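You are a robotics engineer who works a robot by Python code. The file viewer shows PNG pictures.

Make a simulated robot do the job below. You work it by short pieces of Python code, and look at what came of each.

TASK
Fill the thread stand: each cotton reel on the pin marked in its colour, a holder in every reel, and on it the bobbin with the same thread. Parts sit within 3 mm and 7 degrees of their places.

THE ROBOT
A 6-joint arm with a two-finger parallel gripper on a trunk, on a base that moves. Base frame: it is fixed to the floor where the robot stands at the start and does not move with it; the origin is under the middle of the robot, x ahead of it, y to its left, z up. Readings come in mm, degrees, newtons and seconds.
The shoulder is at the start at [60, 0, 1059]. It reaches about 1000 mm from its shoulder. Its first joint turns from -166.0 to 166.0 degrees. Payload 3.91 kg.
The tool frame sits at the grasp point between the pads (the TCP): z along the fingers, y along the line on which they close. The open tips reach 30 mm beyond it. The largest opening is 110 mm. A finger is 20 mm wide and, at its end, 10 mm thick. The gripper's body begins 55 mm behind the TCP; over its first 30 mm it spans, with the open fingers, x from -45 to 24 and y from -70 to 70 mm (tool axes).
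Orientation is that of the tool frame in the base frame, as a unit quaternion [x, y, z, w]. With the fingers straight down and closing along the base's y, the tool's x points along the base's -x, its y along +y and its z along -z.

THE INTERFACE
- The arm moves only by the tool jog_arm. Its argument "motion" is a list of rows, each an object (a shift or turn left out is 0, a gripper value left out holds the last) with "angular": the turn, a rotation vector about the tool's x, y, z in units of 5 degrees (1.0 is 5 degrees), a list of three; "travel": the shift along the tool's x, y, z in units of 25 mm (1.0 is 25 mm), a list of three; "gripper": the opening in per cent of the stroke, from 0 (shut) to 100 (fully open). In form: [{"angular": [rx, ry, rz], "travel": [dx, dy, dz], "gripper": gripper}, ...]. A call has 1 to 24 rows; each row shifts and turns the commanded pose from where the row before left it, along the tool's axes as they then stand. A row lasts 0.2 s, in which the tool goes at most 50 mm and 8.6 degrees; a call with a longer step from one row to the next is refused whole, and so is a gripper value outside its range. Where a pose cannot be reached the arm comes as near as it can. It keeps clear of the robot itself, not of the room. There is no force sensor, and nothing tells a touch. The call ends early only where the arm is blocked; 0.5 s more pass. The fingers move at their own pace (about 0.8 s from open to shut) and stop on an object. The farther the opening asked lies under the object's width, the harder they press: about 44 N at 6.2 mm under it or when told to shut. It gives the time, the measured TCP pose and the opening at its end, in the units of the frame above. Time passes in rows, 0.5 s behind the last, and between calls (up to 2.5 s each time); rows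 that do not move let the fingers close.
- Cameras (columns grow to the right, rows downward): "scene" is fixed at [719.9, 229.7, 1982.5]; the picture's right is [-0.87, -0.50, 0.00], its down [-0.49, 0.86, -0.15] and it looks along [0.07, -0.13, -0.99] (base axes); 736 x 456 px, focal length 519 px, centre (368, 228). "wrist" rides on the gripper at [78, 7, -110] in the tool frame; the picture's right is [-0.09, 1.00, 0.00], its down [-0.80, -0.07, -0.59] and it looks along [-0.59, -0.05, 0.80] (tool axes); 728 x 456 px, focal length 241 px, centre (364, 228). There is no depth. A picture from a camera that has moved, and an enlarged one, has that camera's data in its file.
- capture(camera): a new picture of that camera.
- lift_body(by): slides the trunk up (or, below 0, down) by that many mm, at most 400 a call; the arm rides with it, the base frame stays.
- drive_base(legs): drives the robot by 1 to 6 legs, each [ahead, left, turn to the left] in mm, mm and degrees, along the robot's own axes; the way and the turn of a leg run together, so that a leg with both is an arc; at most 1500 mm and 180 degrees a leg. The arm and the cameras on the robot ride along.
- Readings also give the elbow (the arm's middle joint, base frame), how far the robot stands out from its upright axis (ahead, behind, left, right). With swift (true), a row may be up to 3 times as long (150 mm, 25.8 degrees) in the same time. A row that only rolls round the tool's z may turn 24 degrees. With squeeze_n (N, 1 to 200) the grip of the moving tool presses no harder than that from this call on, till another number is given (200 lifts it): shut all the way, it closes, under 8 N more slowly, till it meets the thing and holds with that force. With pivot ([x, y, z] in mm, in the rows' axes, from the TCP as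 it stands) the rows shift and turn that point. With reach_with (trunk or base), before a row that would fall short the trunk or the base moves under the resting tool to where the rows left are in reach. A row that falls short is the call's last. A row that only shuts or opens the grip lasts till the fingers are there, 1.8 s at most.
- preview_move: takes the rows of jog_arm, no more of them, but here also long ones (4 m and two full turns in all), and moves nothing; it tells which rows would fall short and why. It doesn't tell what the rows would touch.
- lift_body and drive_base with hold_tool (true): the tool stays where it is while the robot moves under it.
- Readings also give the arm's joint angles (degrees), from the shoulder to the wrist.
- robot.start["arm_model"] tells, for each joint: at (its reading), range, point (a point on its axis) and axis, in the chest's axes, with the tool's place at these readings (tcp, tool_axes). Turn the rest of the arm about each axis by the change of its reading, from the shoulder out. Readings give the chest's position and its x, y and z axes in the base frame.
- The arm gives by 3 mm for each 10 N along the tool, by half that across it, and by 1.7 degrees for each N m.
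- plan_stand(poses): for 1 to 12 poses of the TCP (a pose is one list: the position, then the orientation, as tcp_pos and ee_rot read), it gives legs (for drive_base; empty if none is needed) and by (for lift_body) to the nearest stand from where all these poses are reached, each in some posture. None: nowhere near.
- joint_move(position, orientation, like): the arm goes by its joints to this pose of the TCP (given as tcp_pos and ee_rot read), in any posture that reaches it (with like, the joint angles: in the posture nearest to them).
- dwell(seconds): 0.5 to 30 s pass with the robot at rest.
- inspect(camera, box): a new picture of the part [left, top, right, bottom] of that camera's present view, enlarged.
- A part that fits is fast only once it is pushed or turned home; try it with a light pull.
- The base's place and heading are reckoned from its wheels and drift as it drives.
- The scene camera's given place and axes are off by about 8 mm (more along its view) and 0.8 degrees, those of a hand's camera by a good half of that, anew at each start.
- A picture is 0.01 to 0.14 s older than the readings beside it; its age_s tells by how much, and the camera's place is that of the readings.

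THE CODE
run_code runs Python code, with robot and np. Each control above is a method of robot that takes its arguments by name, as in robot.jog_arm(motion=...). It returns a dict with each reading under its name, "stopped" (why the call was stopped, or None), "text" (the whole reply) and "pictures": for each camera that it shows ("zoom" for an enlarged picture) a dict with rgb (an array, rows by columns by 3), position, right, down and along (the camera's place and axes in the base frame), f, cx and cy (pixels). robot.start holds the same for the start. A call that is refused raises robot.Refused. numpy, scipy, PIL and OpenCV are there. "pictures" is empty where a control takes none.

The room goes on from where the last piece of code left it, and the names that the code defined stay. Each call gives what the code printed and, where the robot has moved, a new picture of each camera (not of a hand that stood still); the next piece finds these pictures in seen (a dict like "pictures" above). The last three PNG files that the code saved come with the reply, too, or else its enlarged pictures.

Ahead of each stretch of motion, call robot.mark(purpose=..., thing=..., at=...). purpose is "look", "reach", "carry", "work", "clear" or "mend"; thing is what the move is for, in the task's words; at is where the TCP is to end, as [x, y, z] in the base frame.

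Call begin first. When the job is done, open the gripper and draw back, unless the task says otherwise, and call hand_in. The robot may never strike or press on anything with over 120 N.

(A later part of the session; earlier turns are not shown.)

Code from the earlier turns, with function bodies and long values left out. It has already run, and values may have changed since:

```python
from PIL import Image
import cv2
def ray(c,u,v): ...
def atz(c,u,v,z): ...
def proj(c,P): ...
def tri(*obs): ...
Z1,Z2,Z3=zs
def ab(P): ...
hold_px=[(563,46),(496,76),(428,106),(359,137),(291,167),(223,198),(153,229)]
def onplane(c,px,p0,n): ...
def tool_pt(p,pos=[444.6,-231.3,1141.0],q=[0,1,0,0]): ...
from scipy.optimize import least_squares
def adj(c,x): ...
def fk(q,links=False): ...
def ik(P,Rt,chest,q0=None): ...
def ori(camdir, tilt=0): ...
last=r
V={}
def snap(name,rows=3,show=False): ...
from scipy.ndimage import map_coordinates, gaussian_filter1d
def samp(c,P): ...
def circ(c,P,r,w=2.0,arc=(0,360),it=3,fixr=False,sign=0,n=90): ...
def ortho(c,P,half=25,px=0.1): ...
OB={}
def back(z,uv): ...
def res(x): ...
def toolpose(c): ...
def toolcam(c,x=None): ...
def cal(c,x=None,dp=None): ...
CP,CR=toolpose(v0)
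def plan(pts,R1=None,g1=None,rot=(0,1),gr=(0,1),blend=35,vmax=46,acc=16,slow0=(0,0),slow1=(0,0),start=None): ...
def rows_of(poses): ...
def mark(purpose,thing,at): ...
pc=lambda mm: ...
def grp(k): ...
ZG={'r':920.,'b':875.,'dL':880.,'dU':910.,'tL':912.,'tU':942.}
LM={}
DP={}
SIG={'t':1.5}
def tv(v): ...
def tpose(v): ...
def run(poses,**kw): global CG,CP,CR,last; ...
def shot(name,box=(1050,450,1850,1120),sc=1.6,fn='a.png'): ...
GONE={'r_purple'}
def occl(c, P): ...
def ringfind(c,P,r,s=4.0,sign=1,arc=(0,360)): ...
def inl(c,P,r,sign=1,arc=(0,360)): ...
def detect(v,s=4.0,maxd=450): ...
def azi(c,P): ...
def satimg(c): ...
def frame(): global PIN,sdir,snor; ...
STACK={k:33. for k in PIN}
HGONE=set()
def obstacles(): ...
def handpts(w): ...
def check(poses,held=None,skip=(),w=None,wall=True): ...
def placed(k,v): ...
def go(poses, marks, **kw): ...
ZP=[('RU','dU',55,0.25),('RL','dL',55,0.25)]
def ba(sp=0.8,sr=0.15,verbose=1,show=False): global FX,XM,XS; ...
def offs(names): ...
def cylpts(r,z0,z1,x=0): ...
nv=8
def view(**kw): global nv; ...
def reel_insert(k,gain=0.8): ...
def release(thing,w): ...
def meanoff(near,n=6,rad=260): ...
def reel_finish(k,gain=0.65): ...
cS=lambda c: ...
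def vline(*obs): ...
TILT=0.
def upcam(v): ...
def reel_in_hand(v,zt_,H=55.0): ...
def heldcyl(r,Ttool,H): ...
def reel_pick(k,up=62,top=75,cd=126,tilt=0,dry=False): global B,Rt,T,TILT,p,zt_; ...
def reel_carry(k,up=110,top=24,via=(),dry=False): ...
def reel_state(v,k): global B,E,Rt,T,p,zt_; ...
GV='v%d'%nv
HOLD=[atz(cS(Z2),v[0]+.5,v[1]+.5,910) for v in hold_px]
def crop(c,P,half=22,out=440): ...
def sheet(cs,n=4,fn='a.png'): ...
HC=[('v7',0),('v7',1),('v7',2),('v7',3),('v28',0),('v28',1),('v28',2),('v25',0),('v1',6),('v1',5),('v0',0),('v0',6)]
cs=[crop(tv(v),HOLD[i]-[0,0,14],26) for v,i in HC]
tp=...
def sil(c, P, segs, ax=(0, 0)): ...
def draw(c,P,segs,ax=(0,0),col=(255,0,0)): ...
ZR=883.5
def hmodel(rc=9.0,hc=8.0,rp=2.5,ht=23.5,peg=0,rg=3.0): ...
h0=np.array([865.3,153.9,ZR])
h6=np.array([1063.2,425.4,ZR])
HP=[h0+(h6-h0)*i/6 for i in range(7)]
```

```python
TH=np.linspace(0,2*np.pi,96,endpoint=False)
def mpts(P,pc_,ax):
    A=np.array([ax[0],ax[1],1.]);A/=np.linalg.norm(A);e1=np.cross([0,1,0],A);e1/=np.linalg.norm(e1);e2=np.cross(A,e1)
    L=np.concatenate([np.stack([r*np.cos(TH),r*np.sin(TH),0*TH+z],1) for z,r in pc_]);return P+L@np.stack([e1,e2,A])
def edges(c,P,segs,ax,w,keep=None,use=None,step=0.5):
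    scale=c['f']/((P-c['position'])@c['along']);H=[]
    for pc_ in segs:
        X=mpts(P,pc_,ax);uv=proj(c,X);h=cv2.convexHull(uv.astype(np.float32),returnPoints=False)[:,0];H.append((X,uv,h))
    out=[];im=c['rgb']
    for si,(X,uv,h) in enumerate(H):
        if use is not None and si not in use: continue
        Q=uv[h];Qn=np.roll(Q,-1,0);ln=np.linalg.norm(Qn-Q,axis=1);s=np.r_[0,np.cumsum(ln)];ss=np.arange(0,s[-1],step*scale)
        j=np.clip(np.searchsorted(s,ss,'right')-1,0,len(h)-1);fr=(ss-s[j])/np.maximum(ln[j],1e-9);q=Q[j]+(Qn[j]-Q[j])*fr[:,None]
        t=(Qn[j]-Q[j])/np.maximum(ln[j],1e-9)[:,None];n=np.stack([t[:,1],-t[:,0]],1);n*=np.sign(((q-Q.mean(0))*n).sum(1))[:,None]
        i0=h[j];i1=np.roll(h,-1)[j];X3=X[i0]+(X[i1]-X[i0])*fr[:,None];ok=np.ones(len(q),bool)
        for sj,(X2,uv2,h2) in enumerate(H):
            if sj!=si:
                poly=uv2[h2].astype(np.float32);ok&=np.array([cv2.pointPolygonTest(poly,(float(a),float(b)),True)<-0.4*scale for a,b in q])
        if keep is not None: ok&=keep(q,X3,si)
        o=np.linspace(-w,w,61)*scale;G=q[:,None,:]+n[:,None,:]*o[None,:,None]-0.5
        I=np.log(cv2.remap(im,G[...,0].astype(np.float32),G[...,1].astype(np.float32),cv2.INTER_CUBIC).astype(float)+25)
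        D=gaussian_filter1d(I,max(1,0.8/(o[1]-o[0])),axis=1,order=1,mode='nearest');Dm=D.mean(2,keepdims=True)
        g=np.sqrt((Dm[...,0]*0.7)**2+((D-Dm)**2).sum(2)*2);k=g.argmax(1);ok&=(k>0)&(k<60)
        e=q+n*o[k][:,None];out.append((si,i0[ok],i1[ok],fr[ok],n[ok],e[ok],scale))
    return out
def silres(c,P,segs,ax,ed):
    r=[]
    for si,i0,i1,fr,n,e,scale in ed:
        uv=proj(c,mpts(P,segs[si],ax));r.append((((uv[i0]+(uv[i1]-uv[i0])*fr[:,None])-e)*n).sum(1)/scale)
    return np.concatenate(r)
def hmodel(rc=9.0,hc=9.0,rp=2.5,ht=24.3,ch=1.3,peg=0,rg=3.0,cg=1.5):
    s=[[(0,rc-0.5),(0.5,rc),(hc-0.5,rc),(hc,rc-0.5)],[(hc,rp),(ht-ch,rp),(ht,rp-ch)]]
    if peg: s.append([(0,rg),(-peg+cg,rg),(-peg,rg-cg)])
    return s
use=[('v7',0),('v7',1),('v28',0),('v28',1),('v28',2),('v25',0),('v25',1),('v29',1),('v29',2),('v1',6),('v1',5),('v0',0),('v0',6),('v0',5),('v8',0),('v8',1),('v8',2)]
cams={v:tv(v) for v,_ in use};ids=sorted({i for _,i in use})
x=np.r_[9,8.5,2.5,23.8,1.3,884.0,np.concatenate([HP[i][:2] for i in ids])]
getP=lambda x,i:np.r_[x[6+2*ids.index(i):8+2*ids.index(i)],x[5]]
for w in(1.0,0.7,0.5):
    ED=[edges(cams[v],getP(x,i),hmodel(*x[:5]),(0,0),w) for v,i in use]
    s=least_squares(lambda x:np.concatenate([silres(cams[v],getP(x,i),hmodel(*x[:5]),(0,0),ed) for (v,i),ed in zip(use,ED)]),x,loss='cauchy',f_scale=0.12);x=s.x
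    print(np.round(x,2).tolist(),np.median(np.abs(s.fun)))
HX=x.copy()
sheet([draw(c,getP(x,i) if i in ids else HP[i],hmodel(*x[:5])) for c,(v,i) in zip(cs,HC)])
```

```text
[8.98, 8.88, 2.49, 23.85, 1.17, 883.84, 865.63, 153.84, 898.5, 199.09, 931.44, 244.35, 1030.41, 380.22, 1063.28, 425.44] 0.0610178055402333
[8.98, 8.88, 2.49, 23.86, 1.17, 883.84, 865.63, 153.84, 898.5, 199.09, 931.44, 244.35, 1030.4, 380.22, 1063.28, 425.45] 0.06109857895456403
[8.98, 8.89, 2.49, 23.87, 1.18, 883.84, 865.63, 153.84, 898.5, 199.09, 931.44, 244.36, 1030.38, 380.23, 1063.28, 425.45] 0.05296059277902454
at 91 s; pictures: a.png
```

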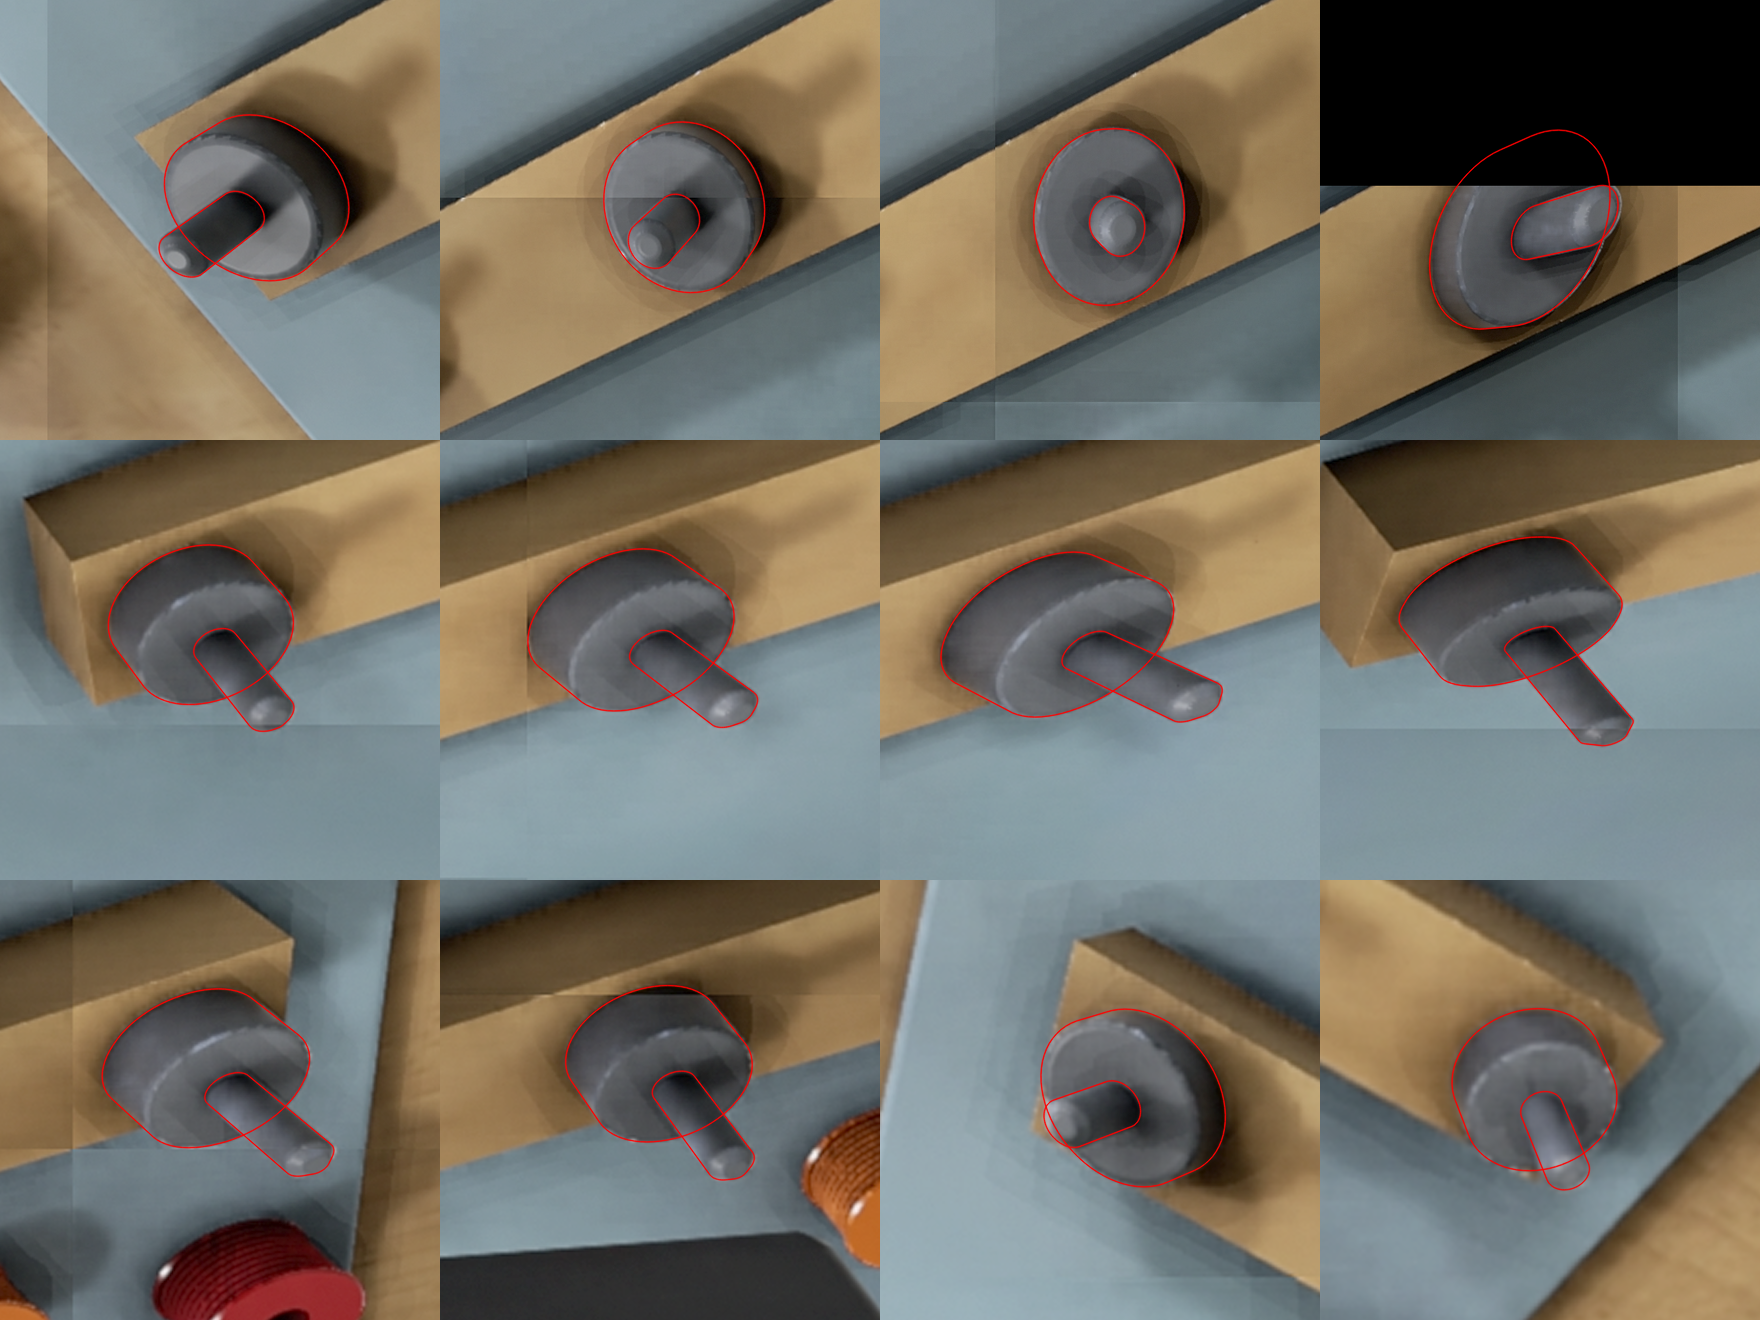

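```python
def hmodel(peg=0,rg=3.0,cg=1.5):
    s=[[(0,8.5),(0.5,9.),(8.5,9.),(9.,8.5)],[(9.,2.5),(22.8,2.5),(24.,1.3)]]
    if peg: s.append([(0,rg),(-peg+cg,rg),(-peg,rg-cg)])
    return s
h0=getP(HX,0);h6=getP(HX,6);ZG['h']=883.75
for i in range(7): LM['h_%d'%i]=np.r_[(h0+(h6-h0)*i/6)[:2],883.75]
HOLD=[LM['h_%d'%i]+[0,0,24] for i in range(7)]
def fit_xy(c,P,segs,ws=(2.5,1.2,0.6),keep=None,use=None):
    P=np.array(P,float)
    for w in ws:
        ed=edges(c,P,segs,(0,0),w,keep,use)
        s=least_squares(lambda x:silres(c,np.r_[x,P[2]],segs,(0,0),ed),P[:2],loss='cauchy',f_scale=max(0.12,w/6));P[:2]=s.x
    return P,np.mean(np.abs(s.fun)<0.2),len(s.fun)
def detect_h(v,names=None):
    c=tv(v);out=[]
    for k,P in LM.items():
        if k[0] not in 'hH' or k in GONE or np.linalg.norm(P-c['position'])>400: continue
        if any(occl(c,P+d) for d in([10,0,0],[-10,0,0],[0,10,0],[0,-10,0],[0,0,25])): continue
        try: Q,fr,n=fit_xy(c,P,hmodel())
        except Exception: continue
        if fr>0.78 and n>90 and np.linalg.norm(Q-P)<4: OB[v,k]=proj(c,Q);out.append('%s(%.1f,%.1f %.2f)'%(k,*(Q-P)[:2],fr))
    if out: print(v,' '.join(out))
SIG['h']=0.8;SIG['H']=0.8
for v in('v0','v1','v7','v8','v9','v24','v25','v28','v29'): detect_h(v)
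ZP+=[('HU','RU',0,0.3),('HL','RL',0,0.3)]
ba(show=True)
def meanoff(near):
    vs=[v for v in V if 'cmd' in V[v] and v in DP];n=len(vs)
    w=np.array([np.exp(-(np.linalg.norm(V[v]['cmd'][0]-near)/300)**2)*np.exp(-(n-1-i)/8) for i,v in enumerate(vs)])
    return (w[:,None]*np.array([tpose(v)[0]-V[v]['cmd'][0] for v in vs])).sum(0)/w.sum()
offs([v for v in V if 'cmd' in V[v]][-16:]);print(meanoff(LM['h_0']))
def view(**kw):
    global nv
    nv+=1;v='v%d'%nv;shot(v,**kw);detect(v);detect_h(v)
    if any(a==v for a,_ in OB): ba()
    return v
def tip_grasp(P,R1,tilt,gap,xo=0.):
    # TCP such that the pad's lowest corner is gap above P's level and P's axis crosses the fingertip line at tool x=xo
    t=np.radians(tilt);tipc=P+[0,0,gap+(10-xo)*np.sin(t)];return tipc-R1@np.array([xo,0,30.])
def hold_pick(i,up=62,top=55,cd=126,tilt=0,gap=2.0,xo=0.,dry=False):
    global TILT,GV
    R1=ori(cd,tilt);G=tip_grasp(LM['h_%d'%i],R1,tilt,gap,xo);G=G-meanoff(G)
    ps=plan([CP+[0,0,up],G+[0,0,top],G],R1,pc(32),blend=[28,26],slow1=(14,12),rot=(45,-35),gr=(45,-40))
    check(ps)
    if dry: print(len(ps),robot.preview_move(motion=rows_of(ps[:24]))['text']);return
    TILT=tilt
    mark('reach','holder',G);run(ps+[(G,ps[-1][1],0.0)],squeeze_n=22);GONE.add('h_%d'%i);HGONE.add(i)
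    GV=view(box=(1250,620,1650,960),sc=3,fn='g.png')
hold_pick(0,dry=True)
```

```text
v0 h_2(0.2,-0.1 0.83) h_3(0.2,-0.0 0.88)
v1 h_6(0.0,-0.0 0.84)
v7 h_1(-0.1,0.0 0.94) h_2(-0.1,0.1 1.00)
v8 h_0(0.1,-0.0 0.84) h_1(0.0,-0.0 0.94)
v9 h_0(0.0,-0.0 0.89) h_1(-0.0,-0.0 0.96)
v24 h_0(0.1,0.0 0.95) h_1(0.1,0.1 0.96)
v25 h_0(0.0,-0.0 0.91) h_1(0.0,-0.0 0.97)
v28 h_0(0.1,-0.0 0.90) h_1(0.0,-0.0 0.95) h_2(0.0,-0.0 0.94)
v29 h_0(0.0,0.0 0.90) h_1(0.0,0.0 0.96) h_2(-0.0,-0.0 0.95)
{'RL': 936.74, 'RU': 966.7, 'b': 879.31, 'dL': 881.76, 'dU': 911.75, 'h': 883.71, 'r': 922.6, 'tL': 914.6, 'tU': 944.82}
BA cost 63.0 XM [3.58, 1.77, -4.03, -0.19, 0.13, 0.6] worst ('v3', 't_blue') 1.2 | last v30 [-0.68, 0.17, -0.46, 0.08, 0.01, 0.02] max 0.12
v15 true-cmd [-1.49, 0.85, 1.17]
v16 true-cmd [-1.4, 0.16, 2.04]
v17 true-cmd [-1.87, -0.07, 2.57]
v18 true-cmd [-1.33, -0.62, 1.68]
v19 true-cmd [-2.38, 0.79, 0.6]
v20 true-cmd [-2.42, -0.28, 2.22]
v21 true-cmd [-1.57, -0.47, 3.06]
v22 true-cmd [-2.22, -0.42, 2.2]
v23 true-cmd [-2.96, 0.09, 1.38]
v24 true-cmd [-3.09, 0.3, 2.06]
v25 true-cmd [-1.77, 0.02, 2.29]
v26 true-cmd [-2.37, -0.06, 2.67]
v27 true-cmd [-3.06, 0.89, 1.43]
v28 true-cmd [-2.84, -0.13, 2.24]
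v29 true-cmd [-2.14, -0.34, 2.72]
v30 true-cmd [-2.4, -0.35, 3.02]
[-2.2 -0.   2.2]
clear: [('h0', 4.6), ('s_red', 4.9), ('h0pin', 11.6), ('h1', 15.9), ('h1pin', 17.8)] wall a -1000000000
9 every row is in reach
at 91 s; pictures: scene, wrist
```

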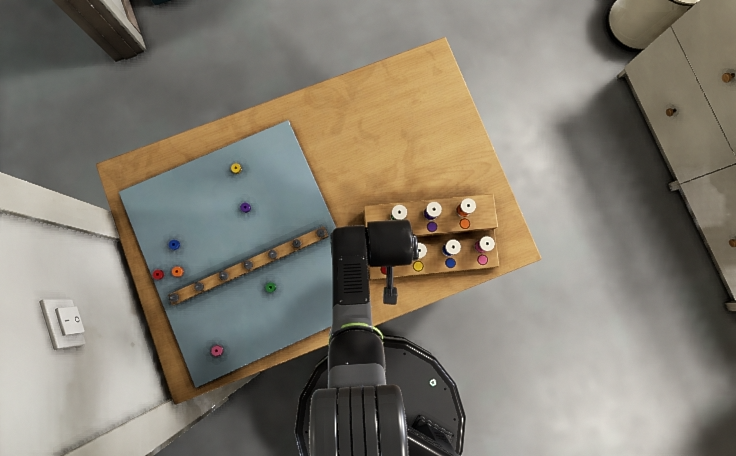

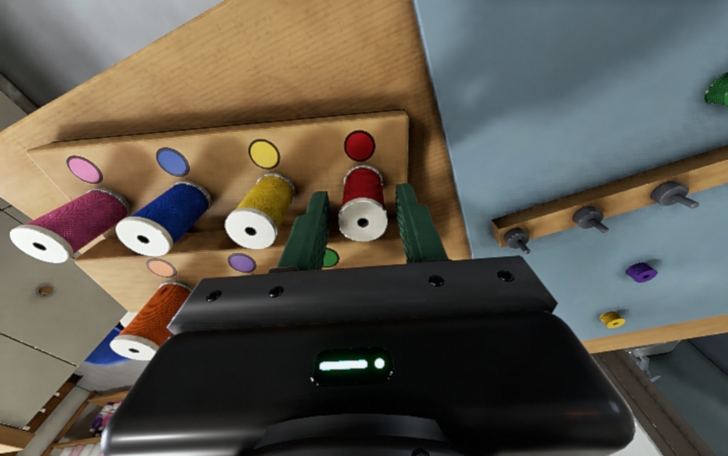

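```python
hold_pick(0)
p,Rt=tpose(GV);print('true-cmd',p-CP,'base in tool',Rt.T@(LM['h_0']-p))
```

```text
clear: [('h0', 4.6), ('s_red', 4.9), ('h0pin', 11.6), ('h1', 15.9), ('h1pin', 17.8)] wall a -1000000000
t 94.3 rows 10 cmd [868.  153.9 913.5] cam-cmd [-2.2  0.6  2.5] [0.0, -0.07, 0.03] tcp-cmd [-1.5  0.6  1.5] [0.15, 0.05, 0.15] w 16.6 stop None trunk 66.0
v31 d_green(-1.1,-0.7 r11.56) d_red(-1.1,-0.1 r11.51)
v31 h_1(-0.2,0.2 0.91) h_2(-0.1,0.5 0.86) h_3(-0.1,0.7 0.93)
BA cost 64.0 XM [3.57, 1.77, -4.03, -0.19, 0.13, 0.6] worst ('v3', 't_blue') 1.2 | last v31 [0.5, -0.31, -0.65, -0.01, -0.03, -0.03] max 0.1
true-cmd [-1.7  0.3  1.9] base in tool [ 0.1 -0.6 31.7]
at 94 s; pictures: scene, wrist, g.png
```

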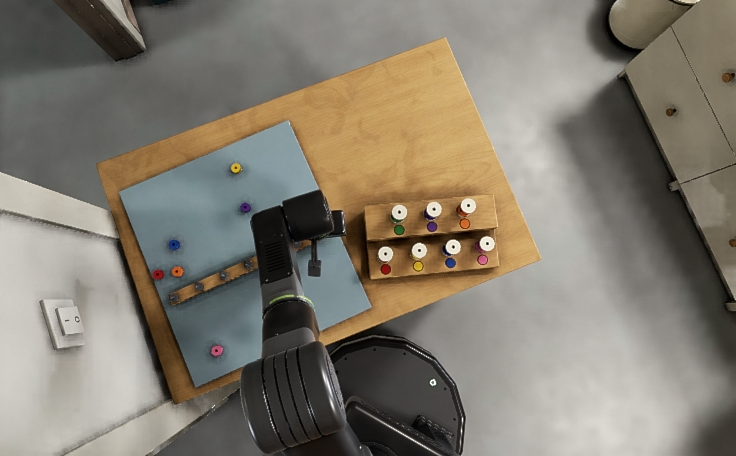

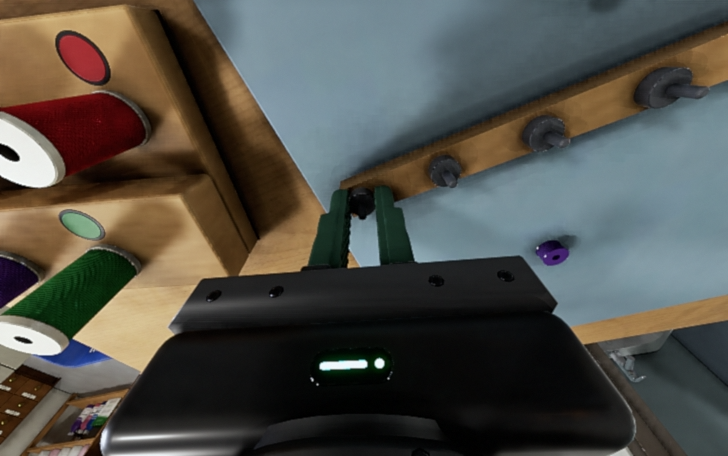

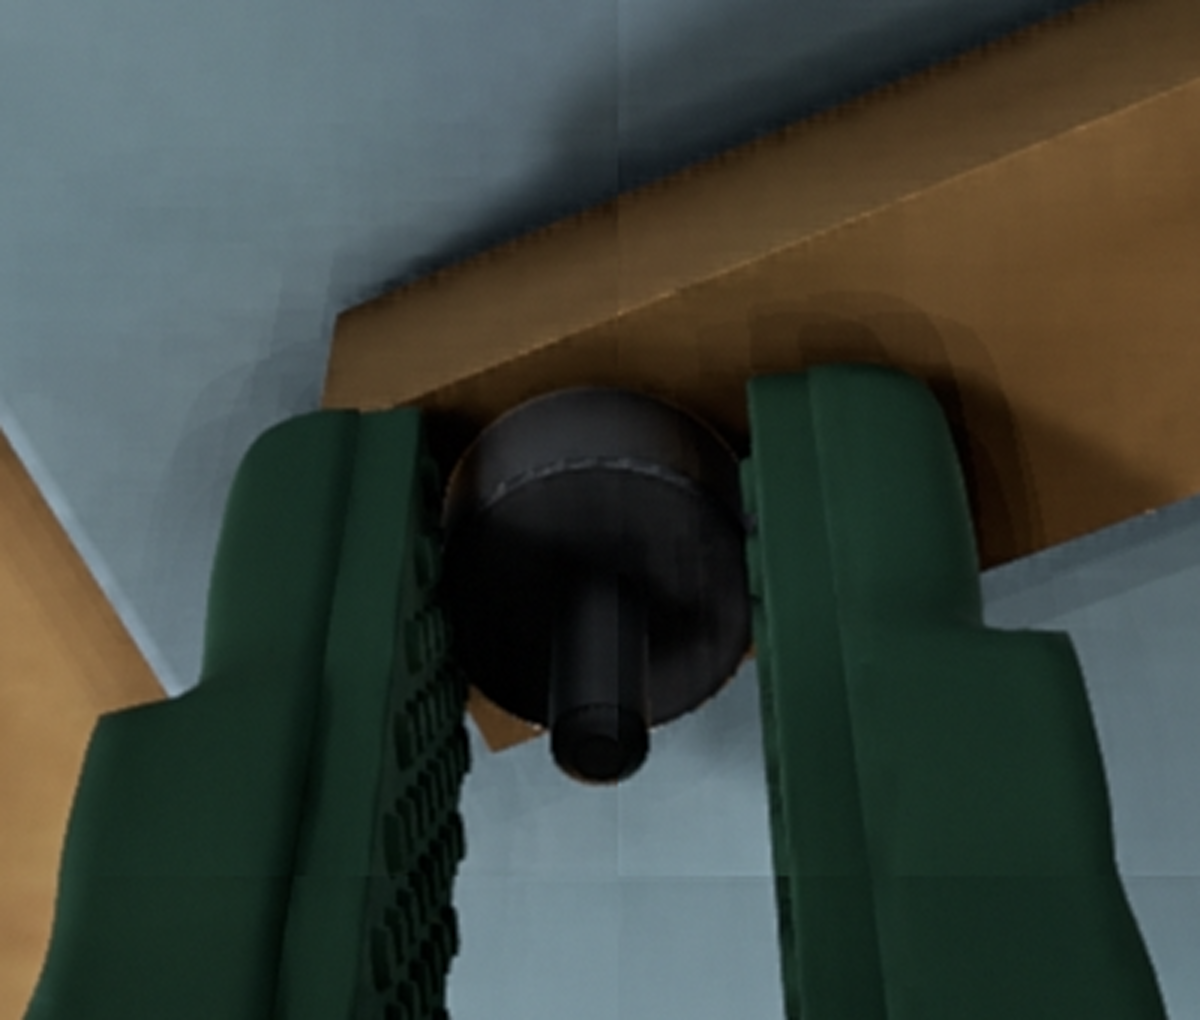

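```python
PEG=0;RG=3.0;CGm=1.5
def part_in_hand(v,z0,segs,x0=None,ymax=6.5,sz=0.3,fn=None,ws=(2.0,1.0,0.5),sax=0.03,half=20):
    t,F=upcam(v)
    x=np.r_[x0] if x0 is not None else np.array([z0*np.tan(np.radians(TILT)),0,z0,0,0])
    keep=lambda q,X,si:np.abs(X[:,1])<ymax
    for w in ws:
        ed=edges(t,x[:3],segs,x[3:],w,keep,step=0.3)
        f=lambda x:np.r_[silres(t,x[:3],segs,x[3:],ed)/0.12/3,(x[2]-z0)/sz,x[3]/sax,x[4]/sax]
        s=least_squares(f,x,loss='cauchy',f_scale=max(0.4,w/2));x=s.x
    r=silres(t,x[:3],segs,x[3:],ed)
    print(v,'in hand',np.round(x[:3],2).tolist(),'z0',round(z0,2),'lean deg',np.round(np.degrees(x[3:]),1).tolist(),'inl',round(np.mean(np.abs(r)<0.15),2),len(r))
    cc=crop(t,x[:3]+[0,0,3],half,700);cc['rgb']=(255*(cc['rgb']/255.)**0.7).astype(np.uint8)
    if fn: sheet([cc,draw(cc,x[:3],segs,x[3:])],2,fn)
    return x
Z0=lambda g:ZG[g]-tpose(GV)[0][2]
XH=part_in_hand(GV,Z0('h'),hmodel(),fn='g.png')
def hold_carry(k,up=120,top=45,via=(),hov=21.,dry=False):
    F=ori(0,TILT);R1=ori(126,TILT)
    tgt=LM['R_'+k]+[0,0,hov]-R1@F.T@XH[:3];tgt-=meanoff(tgt)
    ps=plan([CP+[0,0,up],*via,tgt+[0,0,top],tgt],R1,blend=[min(up-26,55)]+[40]*len(via)+[min(top-8,30)],slow0=(16,14),slow1=(10,10),rot=(60,-45))
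    check(ps,held=np.vstack([heldcyl(9,F.T@(XH[:3]+[0,0,9]),9),heldcyl(3,F.T@XH[:3],15)]),w=18)
    if dry: return
    mark('carry','holder',tgt);run(ps)
    return view(box=(1250,560,1650,960),sc=3)
hold_carry('pink',up=110,top=40,dry=True)
```

```text
v31 in hand [0.12, 0.22, -32.31] z0 -31.68 lean deg [-0.0, -0.6] inl 0.91 105
clear: [('s_pink', 3.7), ('h1', 22.6), ('h1pin', 24.3), ('s_green', 29.1), ('s_blue', 40.4)] wall a -1000000000
at 94 s; pictures: g.png
```

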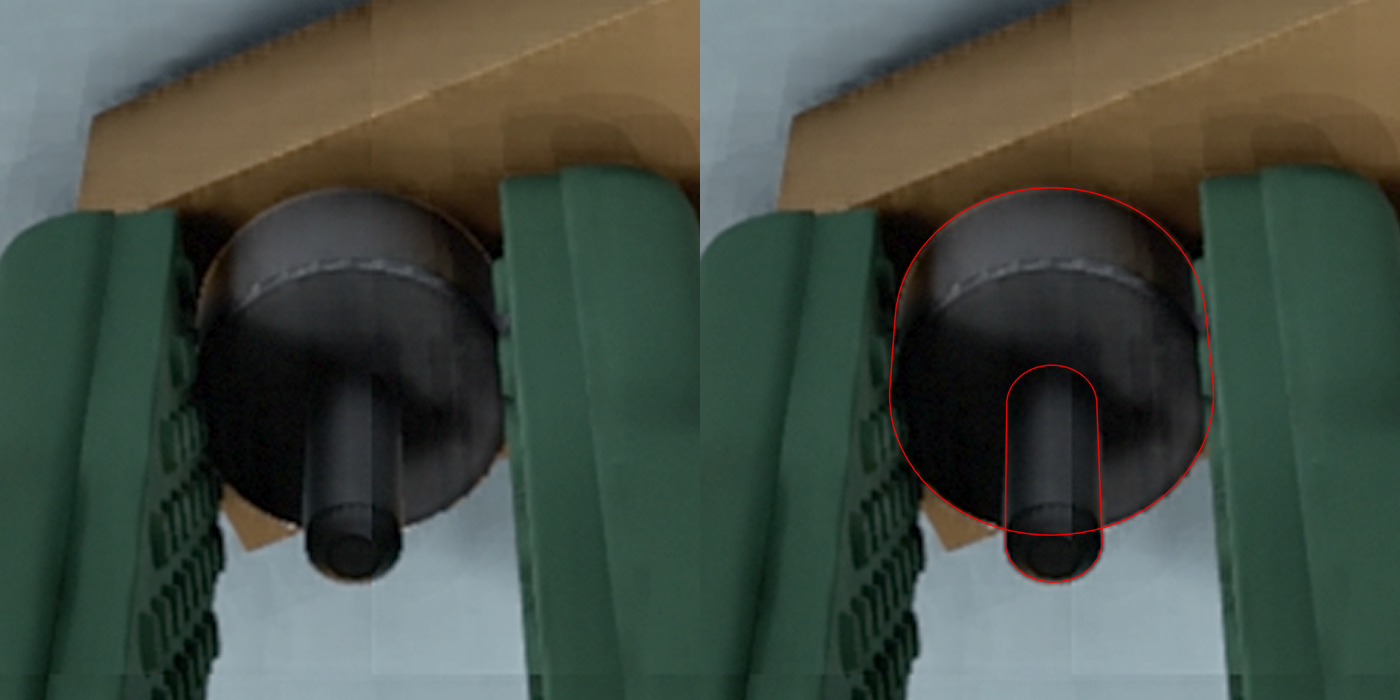

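```python
v=hold_carry('pink',up=105,top=38)
XH=part_in_hand(v,Z0('h'),hmodel(),sz=0.1,fn='g.png')
```

```text
clear: [('s_pink', 3.7), ('h1', 22.5), ('h1pin', 24.3), ('s_green', 27.8), ('s_purple', 39.2)] wall a -1000000000
t 97.4 rows 14 cmd [553.7   6.3 987.8] cam-cmd [-2.4 -1.   1.8] [-0.01, -0.06, 0.0] tcp-cmd [-2.6 -1.4  2.5] [0.15, 0.05, 0.15] w 16.6 stop None trunk 66.0
v32 d_blue(-0.3,-0.1 r11.33) d_green(-1.2,-0.1 r11.30) d_pink(-0.1,0.1 r11.34) d_purple(-0.8,0.1 r11.30) d_red(-1.0,-0.6 r11.33) d_yellow(-0.6,-0.3 r11.33) R_green(-1.8,0.1 r3.53) R_blue(-0.5,0.1 r3.57) R_yellow(-0.9,-0.2 r3.57) R_red(-1.4,-0.5 r3.57)
BA cost 64.9 XM [3.58, 1.75, -4.03, -0.19, 0.13, 0.6] worst ('v3', 't_blue') 1.2 | last v32 [-0.13, -0.01, 0.82, 0.06, -0.07, 0.03] max 0.09
v32 in hand [-0.48, 0.11, -33.19] z0 -31.68 lean deg [-0.1, -0.1] inl 0.88 106
at 97 s; pictures: scene, wrist, a.png, g.png
```

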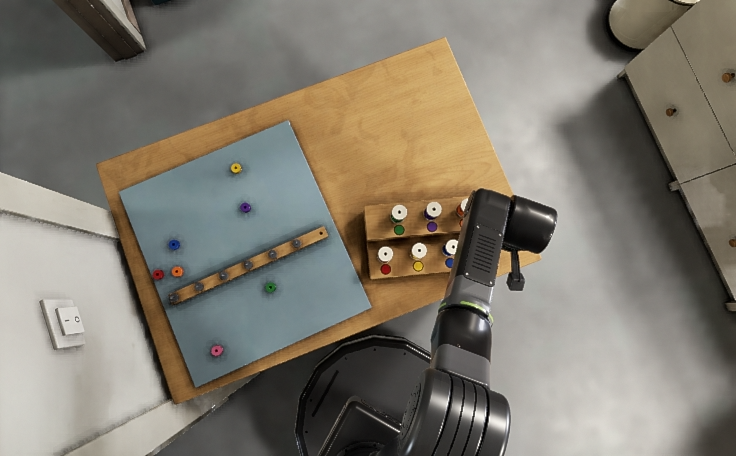

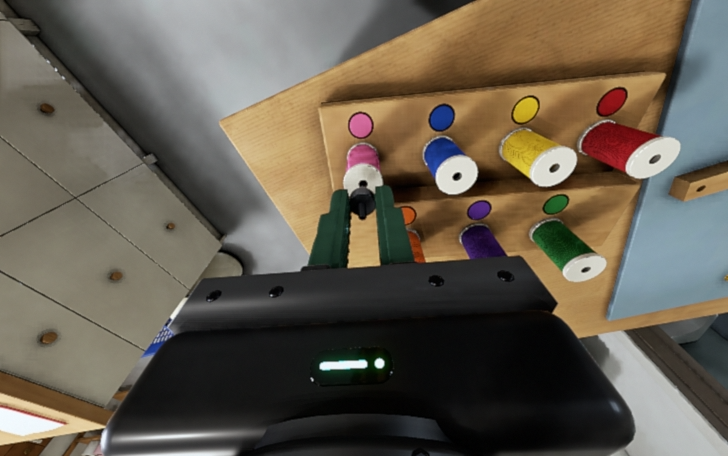

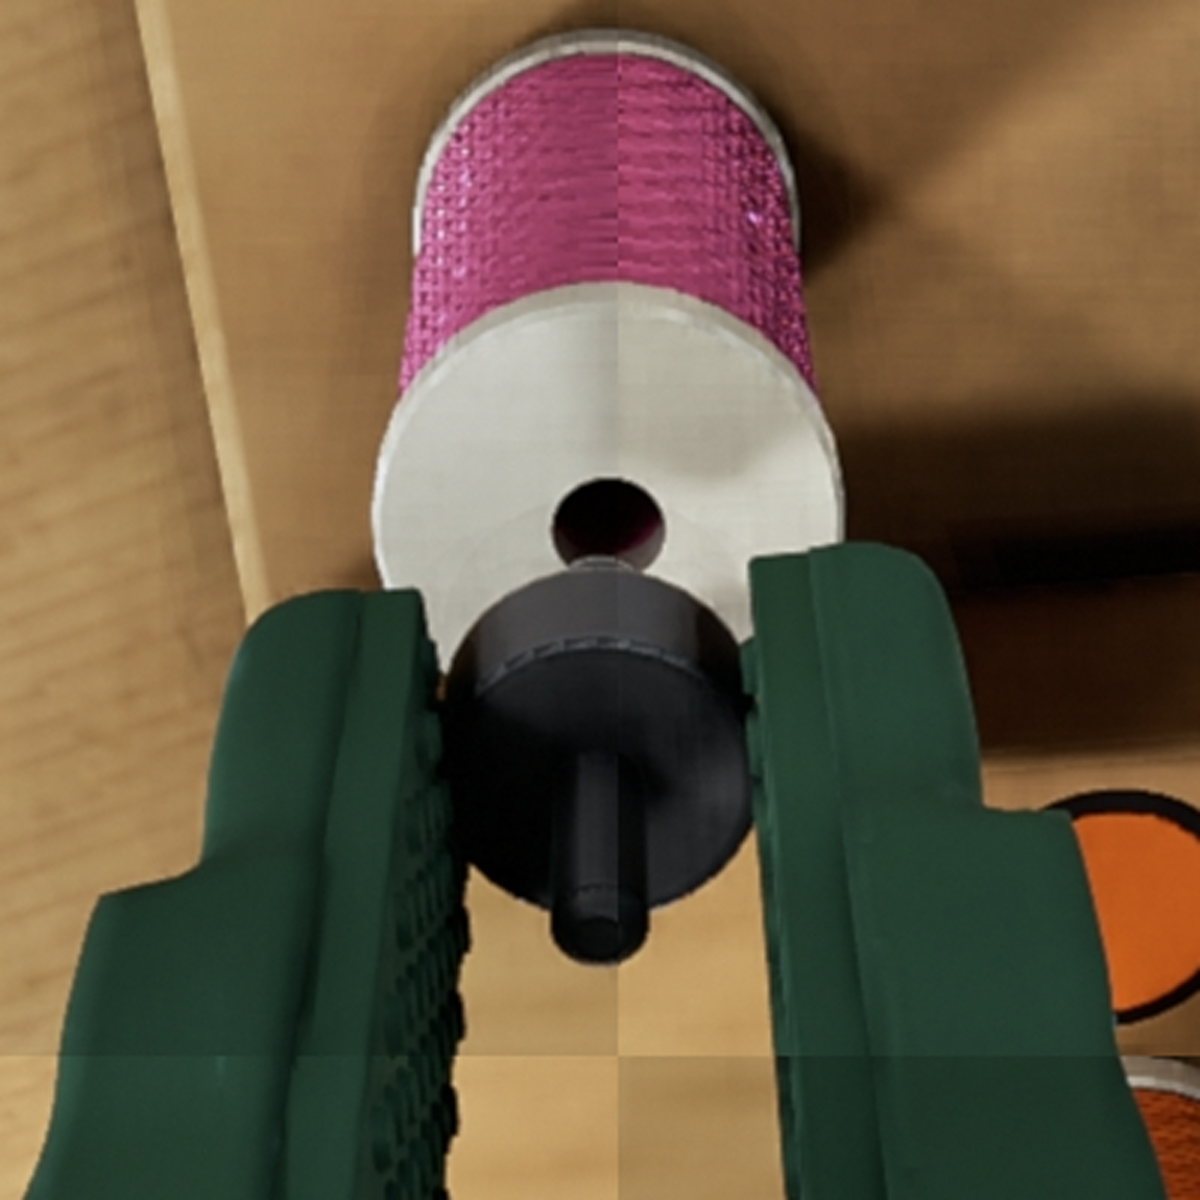

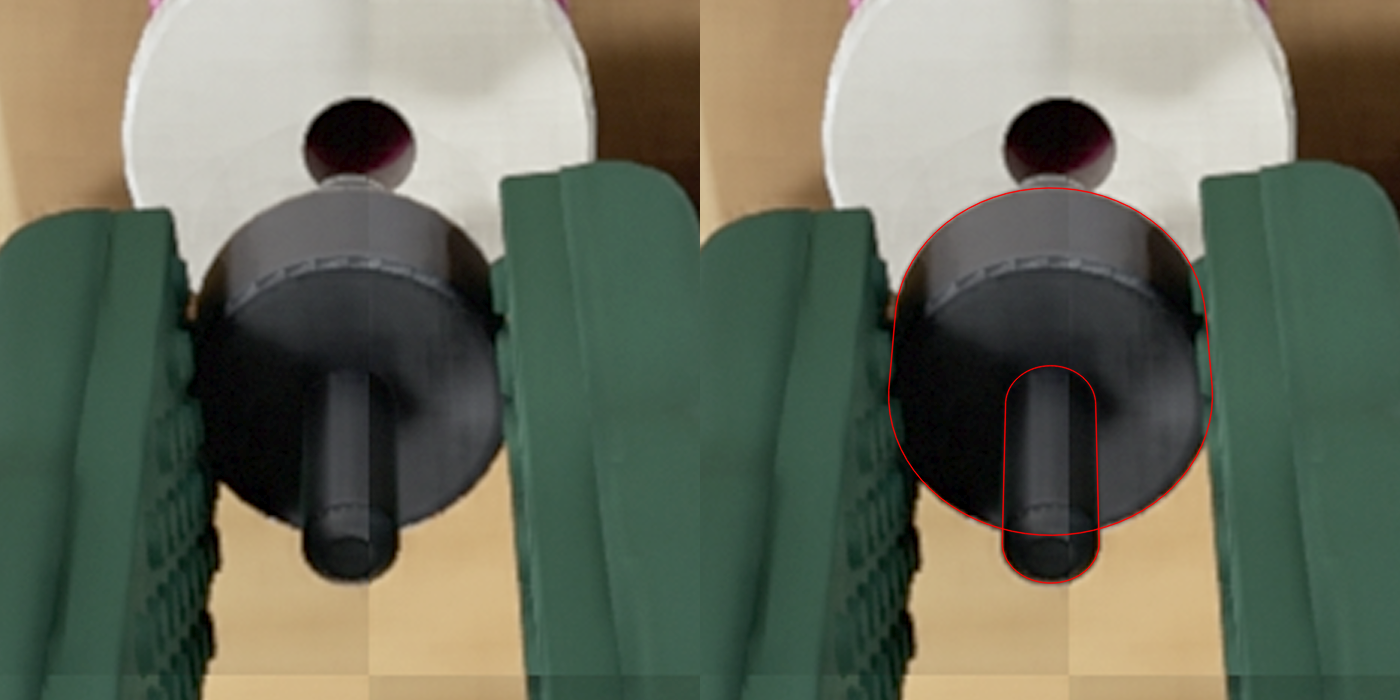

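```python
def part_in_hand(v,z0,segs,x0=None,ymax=6.5,fn=None,ws=(2.0,1.0,0.5),sax=0.03,half=20,use=None):
    t,F=upcam(v)
    x=np.array([z0*np.tan(np.radians(TILT)),0,0,0,0.]) if x0 is None else np.r_[x0[:2],0,x0[3:]]
    keep=lambda q,X,si:np.abs(X[:,1])<ymax
    P_=lambda x:np.r_[x[:2],z0]
    grow=lambda d:[[(z,r+d) for z,r in s] for s in segs]
    for w in ws:
        ed=edges(t,P_(x),segs,x[3:],w,keep,use,step=0.3);fs=max(0.12,w/5)
        def f(x):
            r=silres(t,P_(x),segs,x[3:],ed)+x[2];return np.r_[np.sign(r)*np.sqrt(np.log1p((r/fs)**2))*fs/0.12/3,x[2]/0.1,x[3]/sax,x[4]/sax]
        x=least_squares(f,x).x
    r=silres(t,P_(x),segs,x[3:],ed)+x[2];out=np.r_[x[:2],z0,x[3:]]
    print(v,'in hand',np.round(out[:3],2).tolist(),'bias',round(x[2],2),'lean deg',np.round(np.degrees(x[3:]),1).tolist(),'inl',round(np.mean(np.abs(r)<0.15),2),len(r))
    cc=crop(t,out[:3]+[0,0,3],half,700);cc['rgb']=(255*(cc['rgb']/255.)**0.7).astype(np.uint8)
    if fn: sheet([cc,draw(cc,out[:3],segs,x[3:])],2,fn)
    return out
def hold_state(v,k,fn='a.png',hole=True):
    global XH,E,p,Rt
    XH=part_in_hand(v,Z0('h'),hmodel(),x0=XH,fn=None);p,Rt=tpose(v);F=ori(0,TILT);c=tv(v);R_=LM['R_'+k]
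    base=p+Rt@F.T@XH[:3];tip=p+Rt@F.T@(XH[:3]-13*np.r_[XH[3:],1])
    E=np.r_[(tip-R_)[:2],(base-R_)[2]]
    if hole:
        a=azi(c,R_);Q,_,e=circ(c,R_,3.6,0.8,arc=(a-110,a+110),fixr=True,sign=1);print('bore seen - map',np.round(Q-R_,2).tolist())
    print('peg-bore, base height',np.round(E,2).tolist(),'base',np.round(base-R_,2).tolist(),'true-cmd',p-CP)
    t,F=upcam(v);cc=crop(t,XH[:3],22,640);cc['rgb']=(255*(cc['rgb']/255.)**0.7).astype(np.uint8)
    sheet([cc,draw(cc,XH[:3],hmodel(14),XH[3:])],2,fn)
part_in_hand(GV,Z0('h'),hmodel())
hold_state('v32','pink')
```

```text
v31 in hand [0.49, 0.15, -31.68] bias -0.04 lean deg [0.0, -0.5] inl 0.9 105
v32 in hand [0.37, 0.02, -31.68] bias -0.08 lean deg [0.0, -0.1] inl 0.87 105
bore seen - map [0.03, -0.02, 0.0]
peg-bore, base height [-0.33, -0.54, 21.98] base [-0.34, -0.53, 21.98] true-cmd [-2.5 -1.   2.6]
at 97 s; pictures: a.png
```

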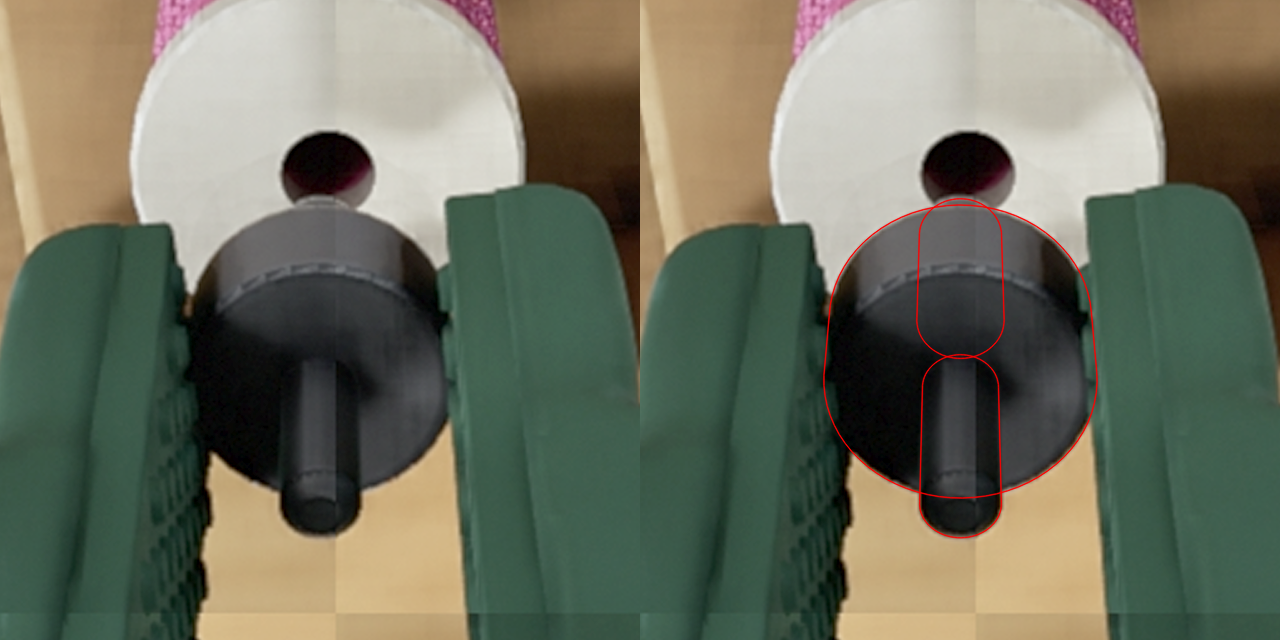

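```python
def hold_insert(k,gain=0.65):
    assert np.hypot(*E[:2])<2.3 and 15<E[2]<24,E
    X0=XH.copy();A=CP-np.r_[E[:2]*gain,0];end=A+[0,0,-(E[2]+0.3)]
    mark('carry','holder',end)
    run(plan([A+[0,0,-2],end],blend=1,vmax=6,acc=5,slow0=(9,4.5),slow1=(3,4)))
    v=view(box=(1250,560,1650,960),sc=2,fn='b.png');hold_state(v,k,hole=False)
    ok=np.linalg.norm(XH[:2]-X0[:2])<0.7 and np.abs(XH[3:]).max()<0.06 and abs(E[2])<1.5 and np.hypot(*E[:2])<1.5;print('seated',ok);return ok
def hold_placed(k,v):
    c=tv(v);P=LM['R_'+k].copy();Q,fr,n=fit_xy(c,P,hmodel(),ws=(1.5,1.0,0.6))
    print('holder on',k,np.round(Q-P,2).tolist(),'inl',round(fr,2),n)
    GONE.add('R_'+k);LM['H_'+k]=Q;ZG.setdefault(grp('H_'+k),Q[2]);OB[v,'H_'+k]=proj(c,Q);STACK[k]=79.
    cc=crop(c,Q+[0,0,3],24,640);cc['rgb']=(255*(cc['rgb']/255.)**0.7).astype(np.uint8);sheet([cc,draw(cc,Q,hmodel())],2,'b.png')
if hold_insert('pink'):
    release('holder',32);v=view(fn='b.png');hold_placed('pink',v)
```

```text
t 99.0 rows 6 cmd [553.9   6.6 965.5] cam-cmd [-2.  -0.1  2.2] [0.03, -0.13, -0.02] tcp-cmd [-1.7 -0.1  2.7] [0.2, -0.1, -0.0] w 16.6 stop None trunk 66.0
v33 d_blue(0.1,0.6 r11.36) d_green(-0.4,0.5 r11.35) d_pink(0.3,0.7 r11.36) d_purple(-0.2,0.7 r11.34) d_red(-0.2,0.3 r11.37) d_yellow(-0.0,0.4 r11.36) R_green(-0.8,0.7 r3.57) R_blue(-0.0,0.7 r3.59) R_yellow(-0.2,0.5 r3.60) R_red(-0.5,0.3 r3.59)
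BA cost 66.1 XM [3.58, 1.74, -4.03, -0.2, 0.13, 0.6] worst ('v3', 't_blue') 1.2 | last v33 [-0.31, -0.55, 0.51, 0.0, -0.02, 0.03] max 0.1
v33 in hand [0.38, 0.02, -31.65] bias -0.08 lean deg [0.1, -0.1] inl 0.92 106
peg-bore, base height [-0.0, 0.11, -0.22] base [-0.03, 0.13, -0.22] true-cmd [-2.4 -0.7  2.7]
seated True
t 99.5 rows 1 cmd [553.9   6.6 965.5] cam-cmd [-2.   0.2  2.5] [0.09, -0.15, -0.02] tcp-cmd [-1.7  0.2  3. ] [0.2, -0.1, -0.0] w 32.6 stop None trunk 66.0
v34 d_blue(0.3,0.7 r11.36) d_green(-0.1,0.6 r11.35) d_pink(0.4,0.8 r11.36) d_purple(0.0,0.8 r11.35) d_red(0.0,0.4 r11.38) d_yellow(0.2,0.6 r11.37) R_green(-0.5,0.7 r3.57) R_blue(0.2,0.8 r3.59) R_yellow(-0.0,0.6 r3.60) R_red(-0.2,0.4 r3.60)
BA cost 67.5 XM [3.59, 1.74, -4.04, -0.2, 0.13, 0.6] worst ('v3', 't_blue') 1.2 | last v34 [-0.41, -0.64, 0.39, 0.0, -0.02, 0.03] max 0.08
holder on pink [-0.28, 0.36, 0.0] inl 0.84 130
at 100 s; pictures: scene, wrist, a.png, b.png
```

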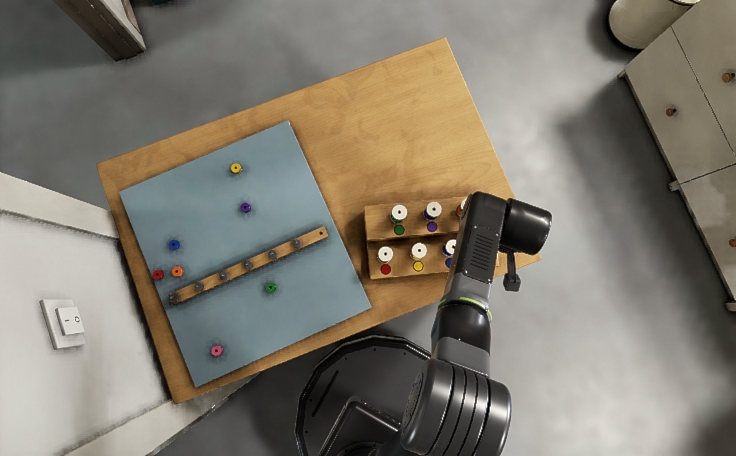

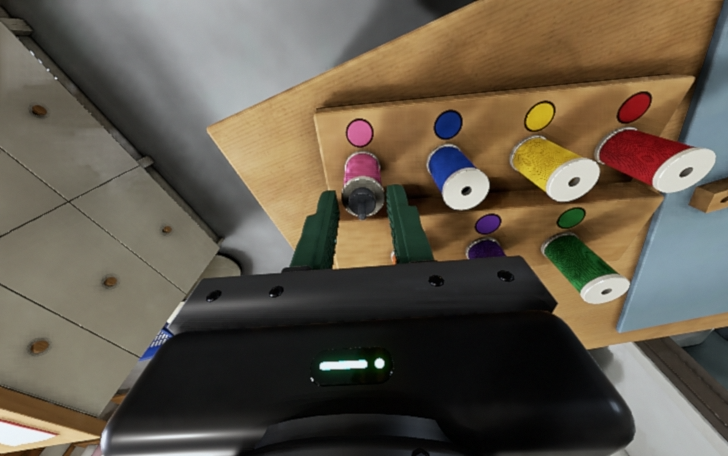

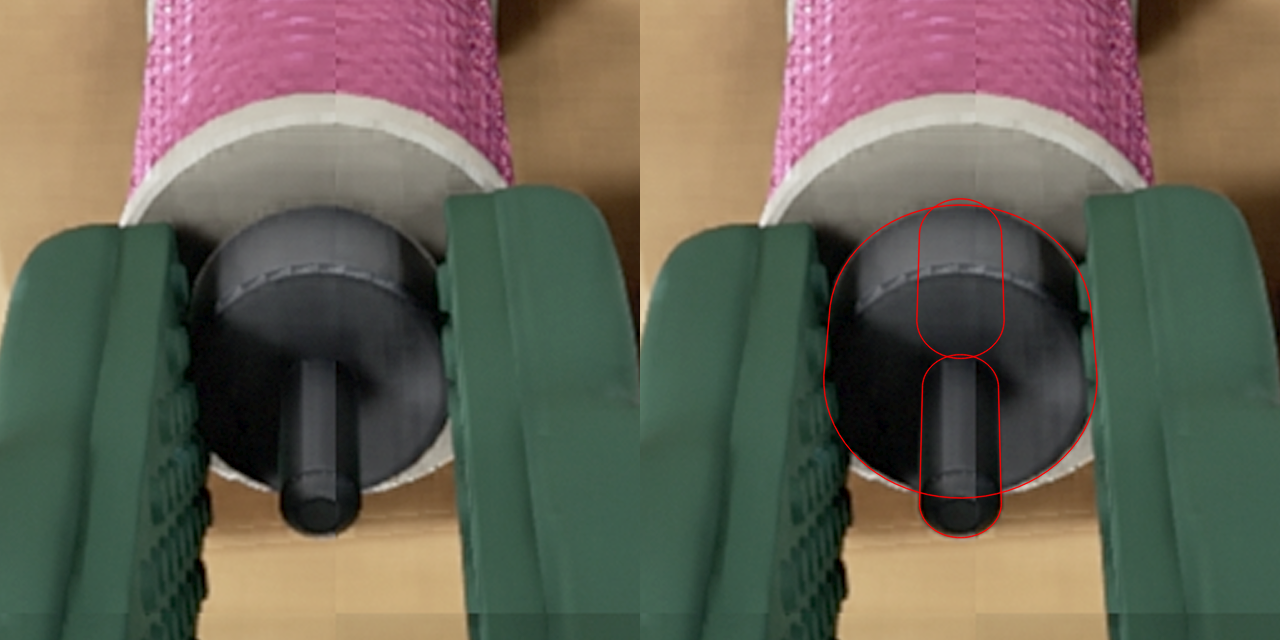

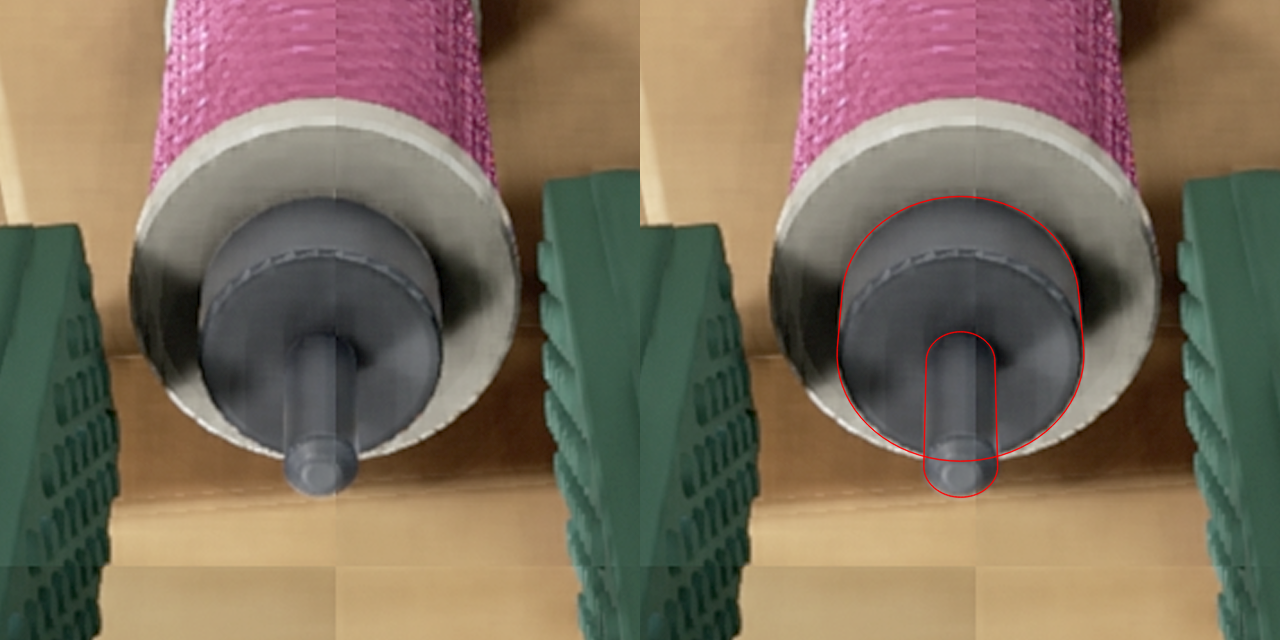

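```python
def hold_pick(i,up=62,top=55,cd=126,tilt=0,gap=2.0,xo=0.,dry=False,minc=3.0):
    global TILT,GV,XH
    R1=ori(cd,tilt);G=tip_grasp(LM['h_%d'%i],R1,tilt,gap,xo);G=G-meanoff(G)
    ps=plan([CP+[0,0,up],G+[0,0,top],G],R1,pc(32),blend=[28,26],slow1=(14,12),rot=(55,-45),gr=(45,-40))
    check(ps)
    if dry: print(len(ps),robot.preview_move(motion=rows_of(ps[:24]))['text']);return
    TILT=tilt
    mark('reach','holder',G);run(ps+[(G,ps[-1][1],0.0)],squeeze_n=22);GONE.add('h_%d'%i);HGONE.add(i)
    GV=view(box=(1250,620,1650,960),sc=2,fn='g.png')
    p,Rt=tpose(GV);F=ori(0,TILT);x0=F@Rt.T@(LM['h_%d'%i]-p);print('true-cmd',p-CP,'expected',x0)
    XH=part_in_hand(GV,Z0('h'),hmodel(),x0=np.r_[x0[0],0,0,0,0],fn='g.png')
    assert 15<last['width']<19 and np.abs(XH[3:]).max()<0.06
def hold_place(k,**kw):
    v=hold_carry(k,hov=18.5,**kw);hold_state(v,k)
    if hold_insert(k):
        release('holder',32);v=view(fn='b.png');hold_placed(k,v);return True
hold_pick(1,dry=True)
hold_pick(1)
hold_carry('orange',up=115,top=25,hov=18.5,dry=True)
```

```text
clear: [('s_pink', 1.3), ('s2_pink', 4.1), ('h1', 4.7), ('h1pin', 11.7), ('h2', 16.0)] wall a -1000000000
15 every row is in reach
clear: [('s_pink', 1.3), ('s2_pink', 4.1), ('h1', 4.7), ('h1pin', 11.7), ('h2', 16.0)] wall a -1000000000
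t 104.0 rows 16 cmd [900.8 199.2 913.6] cam-cmd [-1.5 -0.3  2.8] [-0.02, -0.08, 0.07] tcp-cmd [-1.4 -0.3  2.9] [0.26, -0.0, -0.0] w 16.5 stop None trunk 66.0
v35 b_green(-0.2,-0.2 r3.17) d_green(-0.4,-1.2 r11.55)
v35 h_2(-0.0,-0.2 0.95) h_3(-0.1,-0.0 0.81) h_4(0.1,0.1 0.96)
BA cost 68.0 XM [3.59, 1.74, -4.04, -0.2, 0.13, 0.61] worst ('v3', 't_blue') 1.2 | last v35 [0.09, 0.18, -0.25, 0.03, -0.03, -0.08] max 0.16
true-cmd [-1.4 -0.1  2.5] expected [  0.6   0.6 -32.3]
v35 in hand [-0.12, 0.21, -32.35] bias -0.05 lean deg [-0.1, -0.6] inl 0.94 105
clear: [('s_orange', 1.0), ('s_green', 21.3), ('h2', 22.7), ('s_purple', 23.5), ('h2pin', 24.3)] wall a -1000000000
at 104 s; pictures: scene, wrist, g.png
```

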